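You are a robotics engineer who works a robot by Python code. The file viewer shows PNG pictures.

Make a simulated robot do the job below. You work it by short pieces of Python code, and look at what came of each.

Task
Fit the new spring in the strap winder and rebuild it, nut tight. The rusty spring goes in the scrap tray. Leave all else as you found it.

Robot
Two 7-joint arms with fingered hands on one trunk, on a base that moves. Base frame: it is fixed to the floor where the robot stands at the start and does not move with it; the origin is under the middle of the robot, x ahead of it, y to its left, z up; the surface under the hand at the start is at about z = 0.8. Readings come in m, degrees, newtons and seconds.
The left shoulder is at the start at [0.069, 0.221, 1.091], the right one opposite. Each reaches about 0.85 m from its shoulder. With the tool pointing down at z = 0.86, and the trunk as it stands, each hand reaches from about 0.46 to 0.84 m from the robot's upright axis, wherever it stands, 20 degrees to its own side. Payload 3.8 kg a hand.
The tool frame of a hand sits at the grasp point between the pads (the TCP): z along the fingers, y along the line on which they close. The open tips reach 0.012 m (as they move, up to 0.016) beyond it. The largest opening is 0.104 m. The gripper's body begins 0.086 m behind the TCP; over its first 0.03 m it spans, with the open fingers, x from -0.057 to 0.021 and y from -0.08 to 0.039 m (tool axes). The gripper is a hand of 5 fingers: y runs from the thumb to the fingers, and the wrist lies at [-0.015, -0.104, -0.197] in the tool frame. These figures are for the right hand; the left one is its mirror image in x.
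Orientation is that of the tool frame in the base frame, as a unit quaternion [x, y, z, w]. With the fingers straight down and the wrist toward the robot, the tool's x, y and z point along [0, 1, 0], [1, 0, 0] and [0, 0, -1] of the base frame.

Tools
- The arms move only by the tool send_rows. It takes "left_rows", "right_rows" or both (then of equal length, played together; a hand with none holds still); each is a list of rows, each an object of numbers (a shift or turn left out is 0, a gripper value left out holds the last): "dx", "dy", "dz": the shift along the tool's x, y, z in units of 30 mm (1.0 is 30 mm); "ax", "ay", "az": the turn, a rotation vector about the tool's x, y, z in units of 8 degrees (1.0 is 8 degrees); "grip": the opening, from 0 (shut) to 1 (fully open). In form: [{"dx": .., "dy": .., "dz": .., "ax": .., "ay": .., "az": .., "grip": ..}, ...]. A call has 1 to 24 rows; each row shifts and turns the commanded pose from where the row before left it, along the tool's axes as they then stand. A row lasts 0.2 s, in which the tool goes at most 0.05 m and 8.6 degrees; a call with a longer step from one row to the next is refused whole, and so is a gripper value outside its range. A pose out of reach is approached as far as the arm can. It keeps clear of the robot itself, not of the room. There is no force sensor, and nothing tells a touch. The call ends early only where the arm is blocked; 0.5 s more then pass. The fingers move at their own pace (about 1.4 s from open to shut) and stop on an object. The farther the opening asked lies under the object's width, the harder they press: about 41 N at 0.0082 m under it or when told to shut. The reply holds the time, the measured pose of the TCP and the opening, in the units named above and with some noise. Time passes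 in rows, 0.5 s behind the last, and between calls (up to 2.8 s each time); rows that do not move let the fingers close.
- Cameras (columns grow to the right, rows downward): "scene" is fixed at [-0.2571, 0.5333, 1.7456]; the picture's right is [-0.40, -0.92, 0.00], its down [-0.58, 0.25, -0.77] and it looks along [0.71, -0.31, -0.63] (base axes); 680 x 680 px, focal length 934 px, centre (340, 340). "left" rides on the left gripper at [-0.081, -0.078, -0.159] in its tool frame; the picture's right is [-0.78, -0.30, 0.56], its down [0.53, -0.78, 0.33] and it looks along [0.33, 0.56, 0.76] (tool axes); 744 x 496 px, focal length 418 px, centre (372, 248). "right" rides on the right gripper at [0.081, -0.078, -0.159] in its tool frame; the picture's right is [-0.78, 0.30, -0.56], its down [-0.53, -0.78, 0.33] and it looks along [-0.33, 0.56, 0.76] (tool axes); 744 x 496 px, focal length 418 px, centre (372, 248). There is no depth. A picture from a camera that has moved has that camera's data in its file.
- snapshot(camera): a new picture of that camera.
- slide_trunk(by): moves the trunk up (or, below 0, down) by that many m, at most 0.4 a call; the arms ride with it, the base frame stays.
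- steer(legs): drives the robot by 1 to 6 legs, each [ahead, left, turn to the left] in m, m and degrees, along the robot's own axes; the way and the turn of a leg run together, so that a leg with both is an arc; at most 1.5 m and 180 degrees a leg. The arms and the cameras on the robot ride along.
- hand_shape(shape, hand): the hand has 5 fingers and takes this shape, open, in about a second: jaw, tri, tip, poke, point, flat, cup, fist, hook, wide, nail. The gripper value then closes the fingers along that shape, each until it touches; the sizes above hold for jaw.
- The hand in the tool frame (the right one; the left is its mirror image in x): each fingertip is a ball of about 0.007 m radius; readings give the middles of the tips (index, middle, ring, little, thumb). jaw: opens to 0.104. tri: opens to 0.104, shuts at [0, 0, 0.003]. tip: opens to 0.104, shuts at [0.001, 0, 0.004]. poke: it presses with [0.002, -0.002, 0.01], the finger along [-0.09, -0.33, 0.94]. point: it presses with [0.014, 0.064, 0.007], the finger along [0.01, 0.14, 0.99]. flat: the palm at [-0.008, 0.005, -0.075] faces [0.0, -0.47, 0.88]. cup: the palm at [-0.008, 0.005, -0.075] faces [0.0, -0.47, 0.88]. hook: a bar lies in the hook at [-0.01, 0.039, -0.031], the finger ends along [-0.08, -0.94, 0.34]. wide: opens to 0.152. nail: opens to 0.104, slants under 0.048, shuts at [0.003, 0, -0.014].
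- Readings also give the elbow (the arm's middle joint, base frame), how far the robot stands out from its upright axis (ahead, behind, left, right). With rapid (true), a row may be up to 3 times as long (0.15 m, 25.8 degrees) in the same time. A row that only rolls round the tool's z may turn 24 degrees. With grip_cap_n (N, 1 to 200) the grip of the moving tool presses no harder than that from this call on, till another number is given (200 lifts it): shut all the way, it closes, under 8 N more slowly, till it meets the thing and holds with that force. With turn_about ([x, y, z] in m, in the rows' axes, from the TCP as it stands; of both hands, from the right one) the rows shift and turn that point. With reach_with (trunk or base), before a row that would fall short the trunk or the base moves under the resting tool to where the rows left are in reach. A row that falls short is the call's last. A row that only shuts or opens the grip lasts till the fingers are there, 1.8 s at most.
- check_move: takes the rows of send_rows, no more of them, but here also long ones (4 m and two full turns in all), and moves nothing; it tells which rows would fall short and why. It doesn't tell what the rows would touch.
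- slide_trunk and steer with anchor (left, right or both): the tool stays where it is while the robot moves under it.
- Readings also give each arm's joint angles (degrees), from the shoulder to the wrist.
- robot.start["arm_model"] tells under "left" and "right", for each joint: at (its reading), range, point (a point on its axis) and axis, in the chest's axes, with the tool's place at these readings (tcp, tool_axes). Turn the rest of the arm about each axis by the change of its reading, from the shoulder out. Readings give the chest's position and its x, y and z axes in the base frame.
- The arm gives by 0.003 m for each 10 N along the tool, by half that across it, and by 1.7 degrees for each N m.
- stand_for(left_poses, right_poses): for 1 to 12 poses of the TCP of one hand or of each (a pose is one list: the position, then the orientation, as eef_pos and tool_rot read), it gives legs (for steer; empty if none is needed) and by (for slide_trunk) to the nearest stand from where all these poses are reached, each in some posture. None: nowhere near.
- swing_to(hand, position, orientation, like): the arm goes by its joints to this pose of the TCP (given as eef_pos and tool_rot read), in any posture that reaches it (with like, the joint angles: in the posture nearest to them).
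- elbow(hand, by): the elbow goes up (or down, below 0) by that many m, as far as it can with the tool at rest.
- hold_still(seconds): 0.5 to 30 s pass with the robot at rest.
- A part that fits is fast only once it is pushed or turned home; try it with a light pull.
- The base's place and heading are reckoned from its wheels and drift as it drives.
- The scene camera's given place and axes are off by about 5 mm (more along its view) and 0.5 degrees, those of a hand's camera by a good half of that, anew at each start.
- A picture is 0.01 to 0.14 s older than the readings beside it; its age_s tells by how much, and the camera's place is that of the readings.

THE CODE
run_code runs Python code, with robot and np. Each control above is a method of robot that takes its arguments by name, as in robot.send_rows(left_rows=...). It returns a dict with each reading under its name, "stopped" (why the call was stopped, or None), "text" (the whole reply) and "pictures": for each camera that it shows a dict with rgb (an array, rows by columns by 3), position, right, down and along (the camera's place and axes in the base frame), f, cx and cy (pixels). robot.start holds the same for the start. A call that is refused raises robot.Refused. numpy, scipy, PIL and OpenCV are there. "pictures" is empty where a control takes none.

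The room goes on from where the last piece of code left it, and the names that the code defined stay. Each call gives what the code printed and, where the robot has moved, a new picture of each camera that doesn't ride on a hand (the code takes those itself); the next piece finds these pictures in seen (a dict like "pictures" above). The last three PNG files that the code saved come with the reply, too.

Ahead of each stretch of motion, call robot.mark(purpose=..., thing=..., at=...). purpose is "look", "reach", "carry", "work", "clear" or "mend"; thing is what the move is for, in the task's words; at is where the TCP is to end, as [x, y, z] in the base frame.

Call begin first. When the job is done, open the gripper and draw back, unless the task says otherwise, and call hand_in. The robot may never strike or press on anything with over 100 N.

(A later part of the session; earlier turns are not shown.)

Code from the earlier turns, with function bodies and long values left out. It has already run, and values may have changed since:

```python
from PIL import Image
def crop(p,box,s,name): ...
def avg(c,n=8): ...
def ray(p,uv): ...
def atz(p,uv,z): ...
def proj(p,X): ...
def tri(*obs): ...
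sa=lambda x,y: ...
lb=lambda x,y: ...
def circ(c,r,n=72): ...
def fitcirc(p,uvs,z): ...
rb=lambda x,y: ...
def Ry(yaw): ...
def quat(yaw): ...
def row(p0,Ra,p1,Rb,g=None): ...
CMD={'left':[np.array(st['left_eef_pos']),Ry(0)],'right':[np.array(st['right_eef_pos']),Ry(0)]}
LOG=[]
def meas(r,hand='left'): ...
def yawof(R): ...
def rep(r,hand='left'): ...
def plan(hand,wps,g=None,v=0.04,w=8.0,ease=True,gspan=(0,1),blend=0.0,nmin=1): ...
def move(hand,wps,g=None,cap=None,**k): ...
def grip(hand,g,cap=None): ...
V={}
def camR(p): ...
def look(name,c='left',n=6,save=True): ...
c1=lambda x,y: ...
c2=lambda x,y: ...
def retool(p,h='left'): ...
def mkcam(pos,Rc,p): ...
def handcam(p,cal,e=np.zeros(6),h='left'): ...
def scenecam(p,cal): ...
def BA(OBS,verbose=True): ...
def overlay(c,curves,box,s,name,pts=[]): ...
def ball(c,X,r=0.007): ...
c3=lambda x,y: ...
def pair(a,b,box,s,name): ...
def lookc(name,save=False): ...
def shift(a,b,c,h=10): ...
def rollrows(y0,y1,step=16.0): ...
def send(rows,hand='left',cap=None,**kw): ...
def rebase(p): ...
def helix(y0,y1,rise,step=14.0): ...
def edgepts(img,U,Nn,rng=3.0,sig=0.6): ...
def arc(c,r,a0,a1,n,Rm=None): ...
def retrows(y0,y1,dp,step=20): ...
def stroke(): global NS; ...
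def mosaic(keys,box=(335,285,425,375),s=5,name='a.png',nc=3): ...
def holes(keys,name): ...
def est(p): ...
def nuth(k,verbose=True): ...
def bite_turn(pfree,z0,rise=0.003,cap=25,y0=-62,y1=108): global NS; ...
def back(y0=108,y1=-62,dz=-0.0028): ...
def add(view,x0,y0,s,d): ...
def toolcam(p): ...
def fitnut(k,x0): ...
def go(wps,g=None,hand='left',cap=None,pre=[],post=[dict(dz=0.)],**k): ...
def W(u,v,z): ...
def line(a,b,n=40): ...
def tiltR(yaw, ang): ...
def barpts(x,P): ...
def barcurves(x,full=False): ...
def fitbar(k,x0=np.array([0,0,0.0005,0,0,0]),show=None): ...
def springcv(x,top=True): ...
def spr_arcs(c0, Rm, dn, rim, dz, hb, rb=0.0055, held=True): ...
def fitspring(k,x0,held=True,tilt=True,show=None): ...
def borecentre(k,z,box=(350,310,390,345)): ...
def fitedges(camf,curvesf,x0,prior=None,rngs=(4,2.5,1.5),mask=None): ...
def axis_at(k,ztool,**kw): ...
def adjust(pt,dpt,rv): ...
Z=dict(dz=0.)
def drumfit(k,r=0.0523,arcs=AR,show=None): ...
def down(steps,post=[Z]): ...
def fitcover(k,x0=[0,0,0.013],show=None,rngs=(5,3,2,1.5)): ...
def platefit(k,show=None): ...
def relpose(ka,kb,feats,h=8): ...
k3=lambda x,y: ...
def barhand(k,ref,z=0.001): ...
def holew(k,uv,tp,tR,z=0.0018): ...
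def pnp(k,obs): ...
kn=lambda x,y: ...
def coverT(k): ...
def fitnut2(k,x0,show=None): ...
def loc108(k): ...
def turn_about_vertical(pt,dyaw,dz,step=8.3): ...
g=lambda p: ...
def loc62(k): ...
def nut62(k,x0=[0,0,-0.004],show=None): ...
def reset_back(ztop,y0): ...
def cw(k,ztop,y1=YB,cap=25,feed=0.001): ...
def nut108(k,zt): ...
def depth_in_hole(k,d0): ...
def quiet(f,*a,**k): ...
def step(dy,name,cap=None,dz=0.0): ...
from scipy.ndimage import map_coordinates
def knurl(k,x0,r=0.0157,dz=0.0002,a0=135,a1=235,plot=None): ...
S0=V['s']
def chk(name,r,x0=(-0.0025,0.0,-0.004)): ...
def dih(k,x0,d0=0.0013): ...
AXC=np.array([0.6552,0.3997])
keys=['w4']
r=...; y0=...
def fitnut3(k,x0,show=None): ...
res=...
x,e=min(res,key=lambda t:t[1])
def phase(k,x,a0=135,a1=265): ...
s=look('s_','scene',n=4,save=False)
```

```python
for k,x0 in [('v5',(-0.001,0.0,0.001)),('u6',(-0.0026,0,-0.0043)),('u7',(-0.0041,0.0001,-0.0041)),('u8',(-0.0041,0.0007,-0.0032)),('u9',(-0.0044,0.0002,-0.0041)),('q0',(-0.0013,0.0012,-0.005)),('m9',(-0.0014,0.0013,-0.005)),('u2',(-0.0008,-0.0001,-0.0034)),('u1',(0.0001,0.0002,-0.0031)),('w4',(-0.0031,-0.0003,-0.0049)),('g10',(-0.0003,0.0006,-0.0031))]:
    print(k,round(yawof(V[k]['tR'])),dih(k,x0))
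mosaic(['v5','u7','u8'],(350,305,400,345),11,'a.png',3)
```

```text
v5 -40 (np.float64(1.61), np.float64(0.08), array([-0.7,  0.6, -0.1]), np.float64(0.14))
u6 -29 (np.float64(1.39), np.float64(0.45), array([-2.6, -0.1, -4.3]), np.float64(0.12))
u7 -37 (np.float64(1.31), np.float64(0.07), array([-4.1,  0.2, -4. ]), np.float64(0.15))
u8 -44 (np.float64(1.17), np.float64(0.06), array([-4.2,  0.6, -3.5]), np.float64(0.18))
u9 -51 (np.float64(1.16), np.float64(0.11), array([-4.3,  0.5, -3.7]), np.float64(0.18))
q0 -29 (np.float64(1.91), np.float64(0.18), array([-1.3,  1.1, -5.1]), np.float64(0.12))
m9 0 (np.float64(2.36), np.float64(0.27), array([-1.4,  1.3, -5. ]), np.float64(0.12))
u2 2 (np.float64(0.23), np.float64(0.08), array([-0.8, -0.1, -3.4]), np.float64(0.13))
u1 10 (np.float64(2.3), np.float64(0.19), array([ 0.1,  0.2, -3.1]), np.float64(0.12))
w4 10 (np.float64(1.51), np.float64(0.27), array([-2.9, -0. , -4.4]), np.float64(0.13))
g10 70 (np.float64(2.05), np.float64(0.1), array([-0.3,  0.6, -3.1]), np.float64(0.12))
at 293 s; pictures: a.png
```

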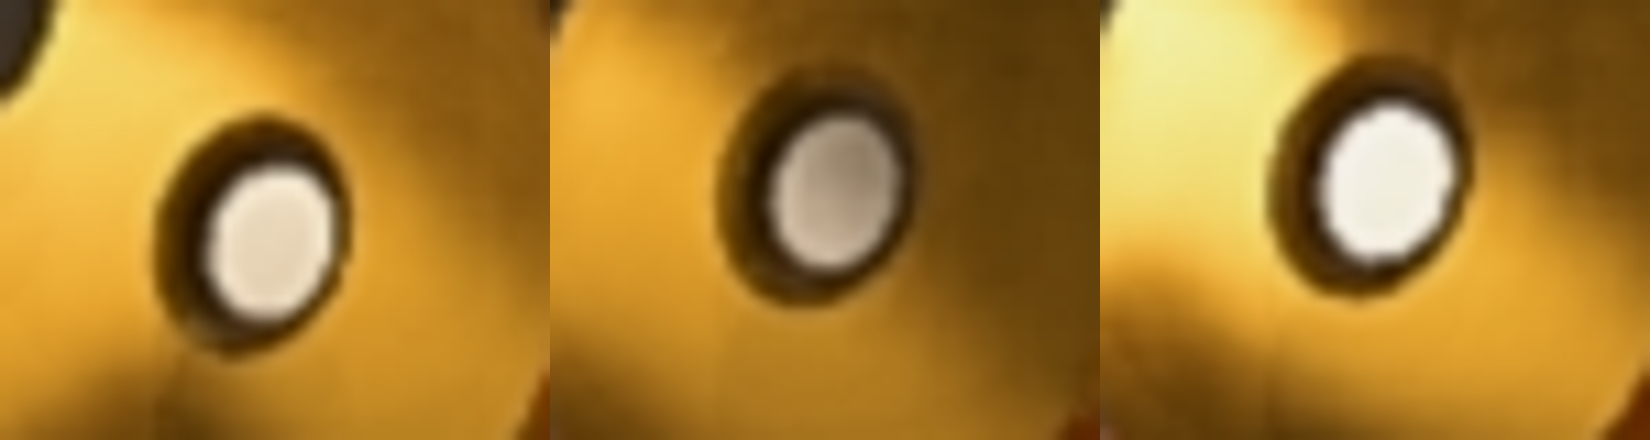

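```python
robot.mark(purpose='mend',thing='nut',at=[0.6532,0.3991,0.8822])
AXC=np.array([0.6532,0.3991])
p,R=CMD['left']
a=p+np.array([0.004,0.003,0.004]); b=np.array([a[0],a[1],0.8985])
rows=[row(p,R,a,R),row(a,R,b,R),dict(grip=0.47)]
c=np.array([0.655,0.4005,0.897]); d=np.array([*AXC,0.892]); e_=np.array([*AXC,0.886]); f_=np.array([*AXC,0.8826])
rows+=[row(b,R,c,Ry(6)),row(c,Ry(6),d,Ry(13)),row(d,Ry(13),e_,Ry(18)),row(e_,Ry(18),f_,Ry(20)),Z]
r=send(rows); chk('x0',r,(-0.0003,0.0003,-0.0035))
mosaic(['w5b','x0'],(325,275,435,385),6,'a.png',2)
```

```text
t 295.5 stop None pos [0.6538 0.3998 0.8833] yaw 20.0 err mm [0.6 0.7 0.7] rot err [-0.07 -0.09  0.04] w 0.0485
tips [-0.0075, 0.0317, 0.0035] [0.009, 0.0315, 0.0044] [0.0002, -0.0331, 0.0031]
x0 yaw 20.1 [-1.  -1.8 -2.8] 0.14 [(155.6, 71), (172.0, 127), (186.8, 180), (200.8, 168), (217.4, 104)]
base [[0.41, -0.09], [0.39, -0.49], [0.42, 0.4]]
at 295 s; pictures: scene, a.png
```

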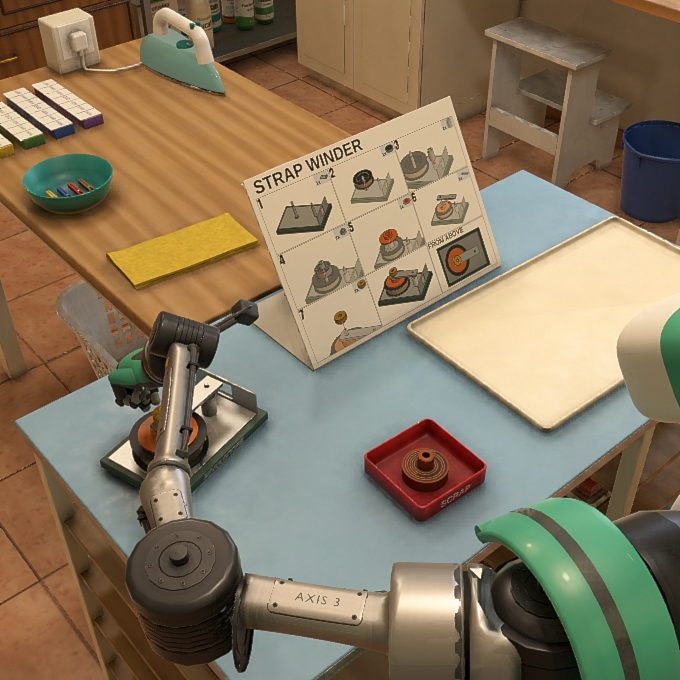

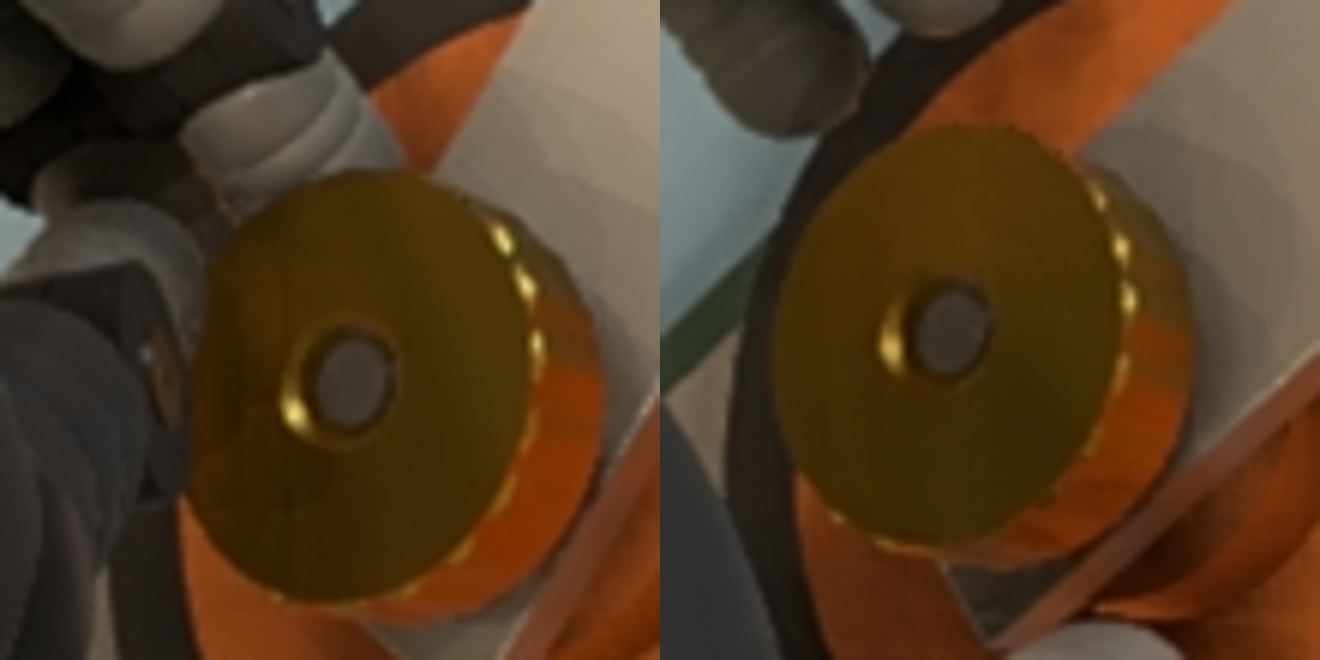

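```python
robot.mark(purpose='work',thing='nut',at=[0.6525,0.3982,0.8819])
r=send([dict(dx=-0.0007/0.03,dy=-0.0010/0.03,dz=0.0007/0.03),dict(grip=0.0)],cap=30); AXC=CMD['left'][0][:2].copy(); print(AXC)
chk('x1',r,(-0.0003,0.0003,-0.004)); keys=['x1']
f=r['left_fingertips']
if abs(f[4][0])<0.004 and f[4][1]<-0.016:
    y0=yawof(CMD['left'][1]); r=send(helix(y0,y0-10,0,10)+[Z]); chk('x2',r,(-0.001,0.0003,-0.004)); keys.append('x2')
mosaic(keys,(325,275,435,385),5,'a.png',3)
```

```text
t 297.1 stop None pos [0.6535 0.4002 0.882 ] yaw 20.0 err mm [1.  2.1 0.1] rot err [-0.07 -0.09  0.04] w 0.0245
[0.6525 0.3981]
tips [-0.0095, 0.0167, 0.004] [0.0084, 0.018, 0.0043] [-0.0015, -0.0218, 0.003]
x1 yaw 20.1 [-0.3 -2.3 -4.1] 0.1 [(155.8, 71), (169.8, 178), (187.7, 173), (200.4, 184), (218.4, 95)]
base [[0.42, -0.07], [0.39, -0.49], [0.43, 0.44]]
t 298.1 stop None pos [0.6527 0.4001 0.8821] yaw 10.4 err mm [0.2 2.  0.2] rot err [ 0.25 -0.06  0.39] w 0.0205
tips [-0.0074, 0.0167, 0.0047] [0.0075, 0.0162, 0.0024] [-0.0047, -0.0206, 0.0022]
x2 yaw 10.3 [-1.2 -1.5 -3.7] 0.11 [(147.5, 67), (162.9, 131), (178.2, 189), (192.0, 191), (208.0, 129), (227.5, 76)]
base [[0.42, -0.07], [0.39, -0.48], [0.46, 0.49]]
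at 298 s; pictures: scene, a.png
```

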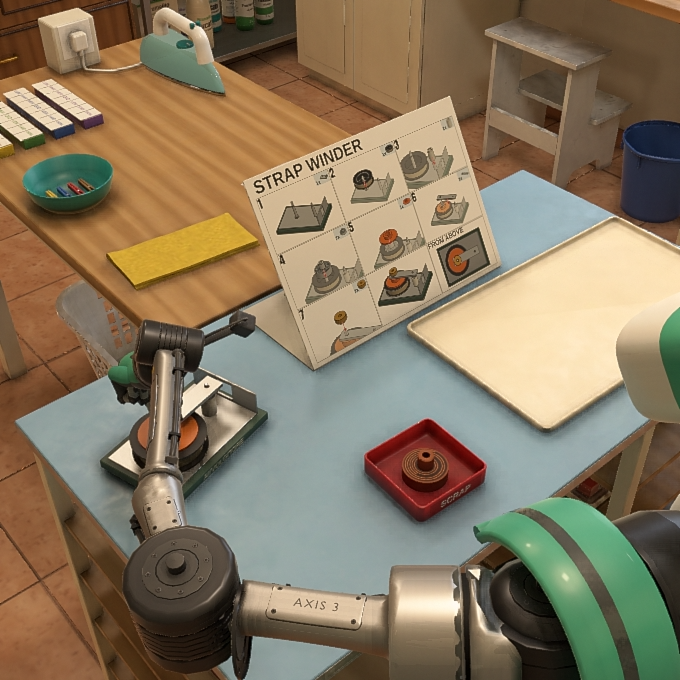

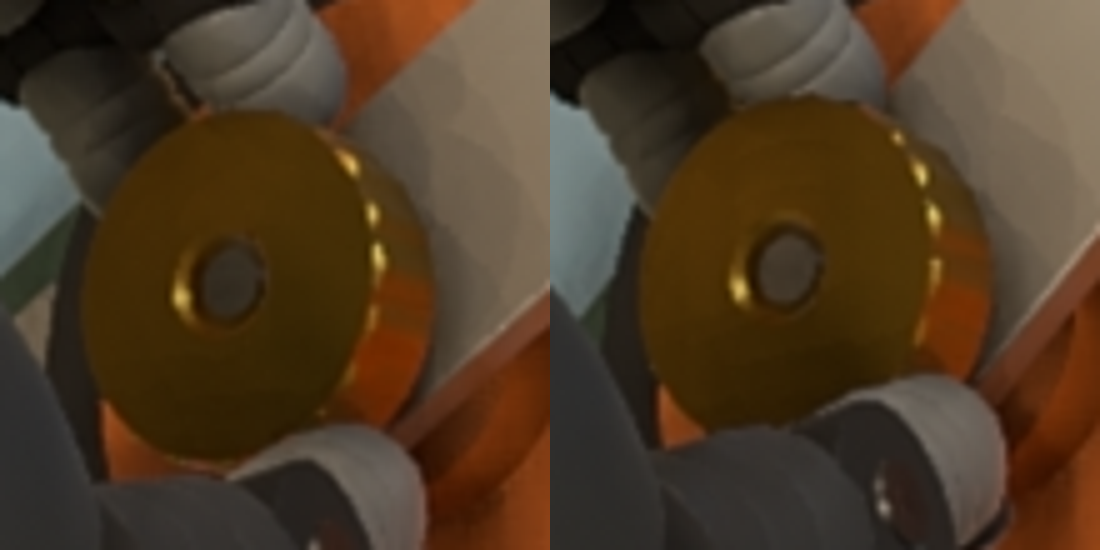

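```python
y0=yawof(CMD['left'][1]); r=send(helix(y0,y0-9,0,10)+[Z]); chk('x3',r,(-0.0025,-0.001,-0.004))
mosaic(['x1','x2','x3'],(325,275,435,385),5,'a.png',3)
```

```text
t 299.0 stop None pos [0.6526 0.4014 0.8817] yaw 2.1 err mm [ 0.1  3.3 -0.2] rot err [ 0.08 -0.08  1.11] w 0.0208
tips [-0.0075, 0.0196, 0.0036] [0.0075, 0.0162, 0.0024] [-0.0011, -0.0214, 0.003]
x3 yaw 1.9 [-2.8 -0.7 -3.7] 0.12 [(151.7, 76), (173.5, 184), (185.3, 210), (199.6, 187), (219.0, 82)]
base [[0.41, -0.07], [0.37, -0.5], [0.46, 0.49]]
at 299 s; pictures: scene, a.png
```

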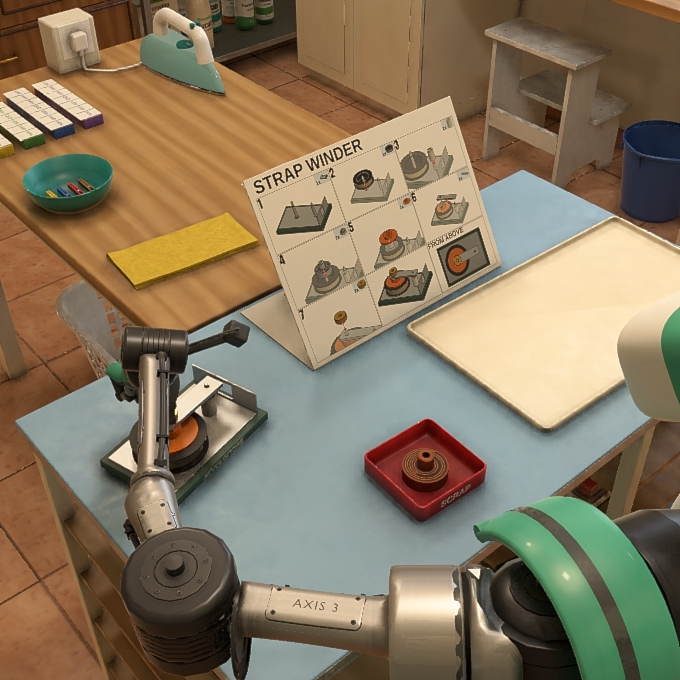

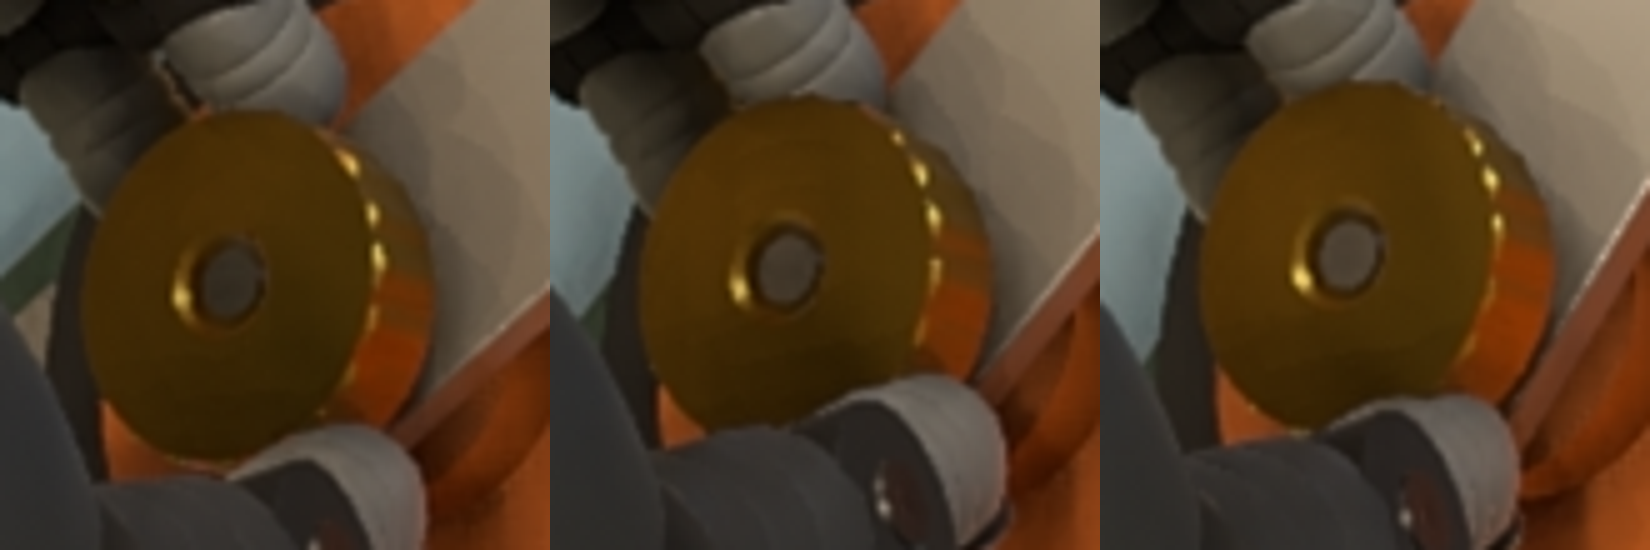

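```python
robot.mark(purpose='clear',thing='nut',at=[0.50,0.42,1.02])
p,R=CMD['left']
r=go([((p[0],p[1],0.94),yawof(R)),((0.50,0.42,1.02),15)],g=1.0,pre=[dict(grip=0.5)],post=[Z],blend=0.8,gspan=(0.15,0.8))
s=look('sF','scene',n=6,save=False); lookc('fin',save=True)
im=Image.new('RGB',(1500,750)); box=(70,330,320,580)
st_img=robot.start['pictures']['scene']['rgb']
im.paste(Image.fromarray(st_img).crop(box).resize((750,750),Image.BICUBIC),(0,0)); im.paste(Image.fromarray(s['rgb']).crop(box).resize((750,750),Image.BICUBIC),(750,0)); im.save('cmp.png')
Image.fromarray(np.hstack([st_img,s['rgb']])).save('both.png')
```

```text
t 302.2 stop None pos [0.5029 0.4207 1.0178] yaw 15.0 err mm [ 2.9  0.7 -2.2] rot err [-0.09  0.07 -0.05] w 0.0989
fin cam-derived tool [0.501  0.4205 1.0181] yaw 15.05
at 302 s; pictures: scene, fin.png, cmp.png, both.png
```

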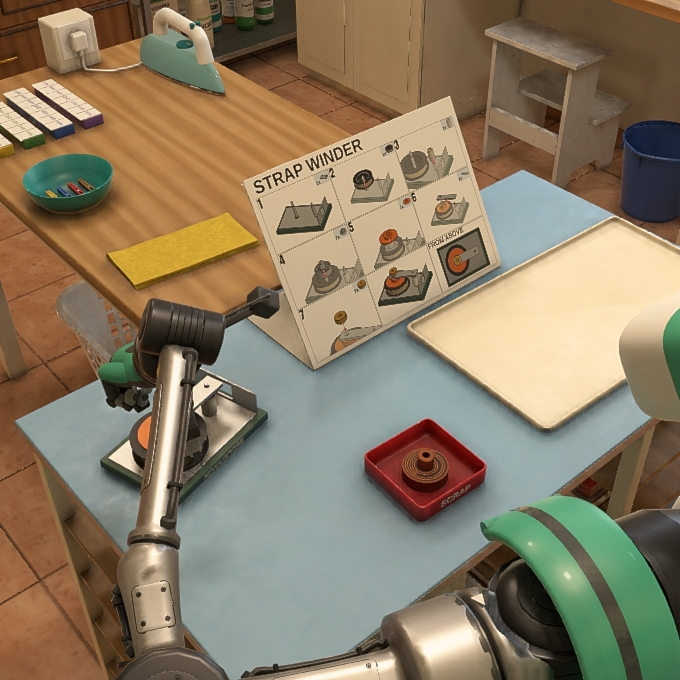

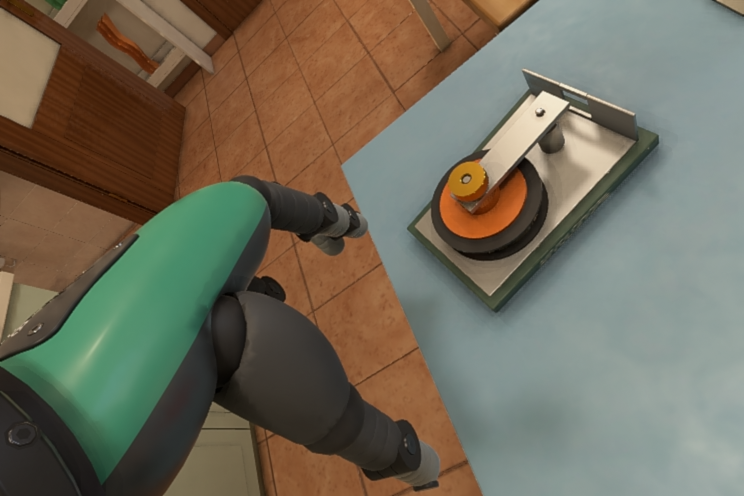

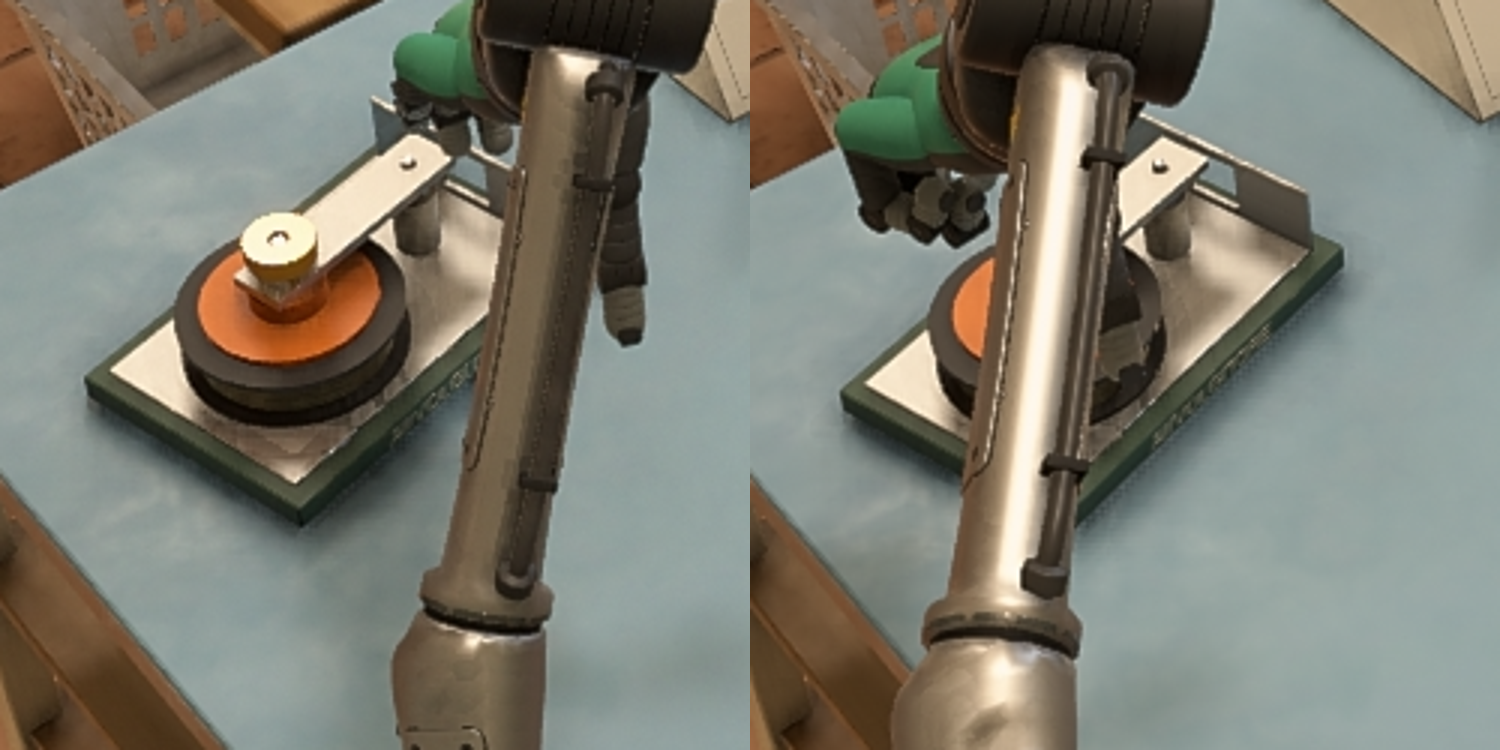

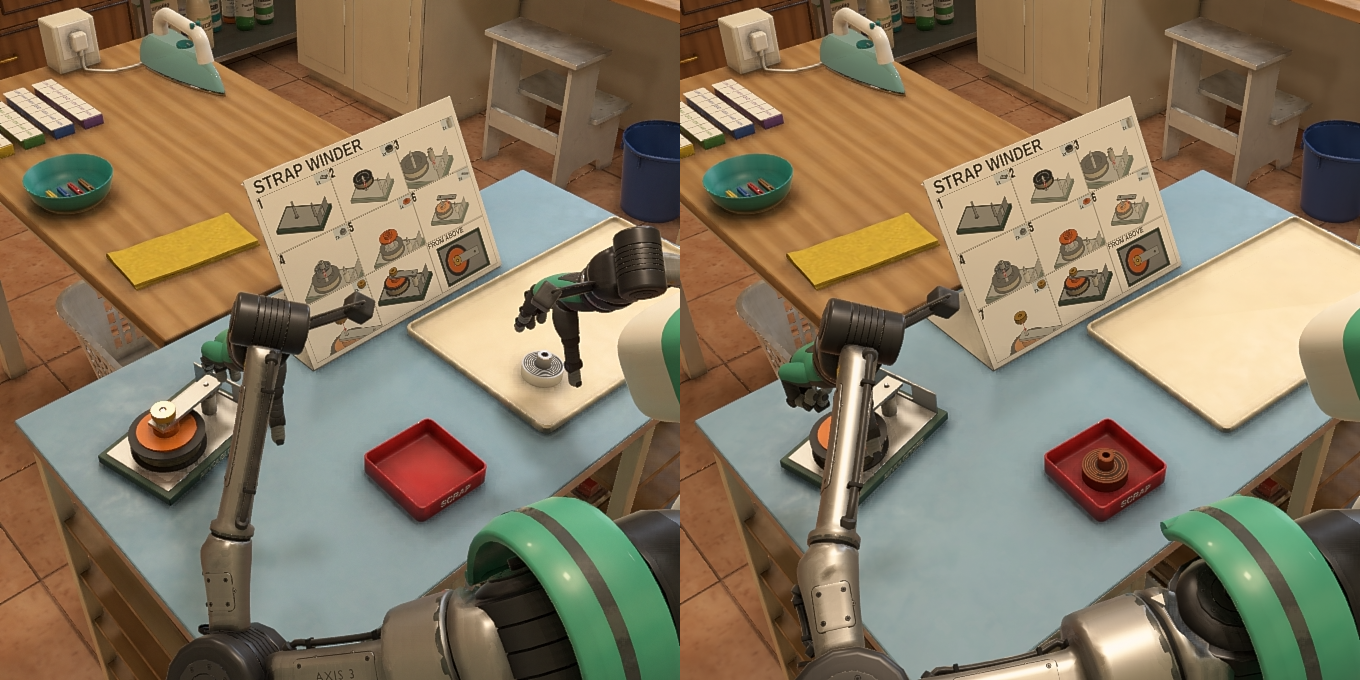

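Request:
hand_in()

```text
Handed in.
```

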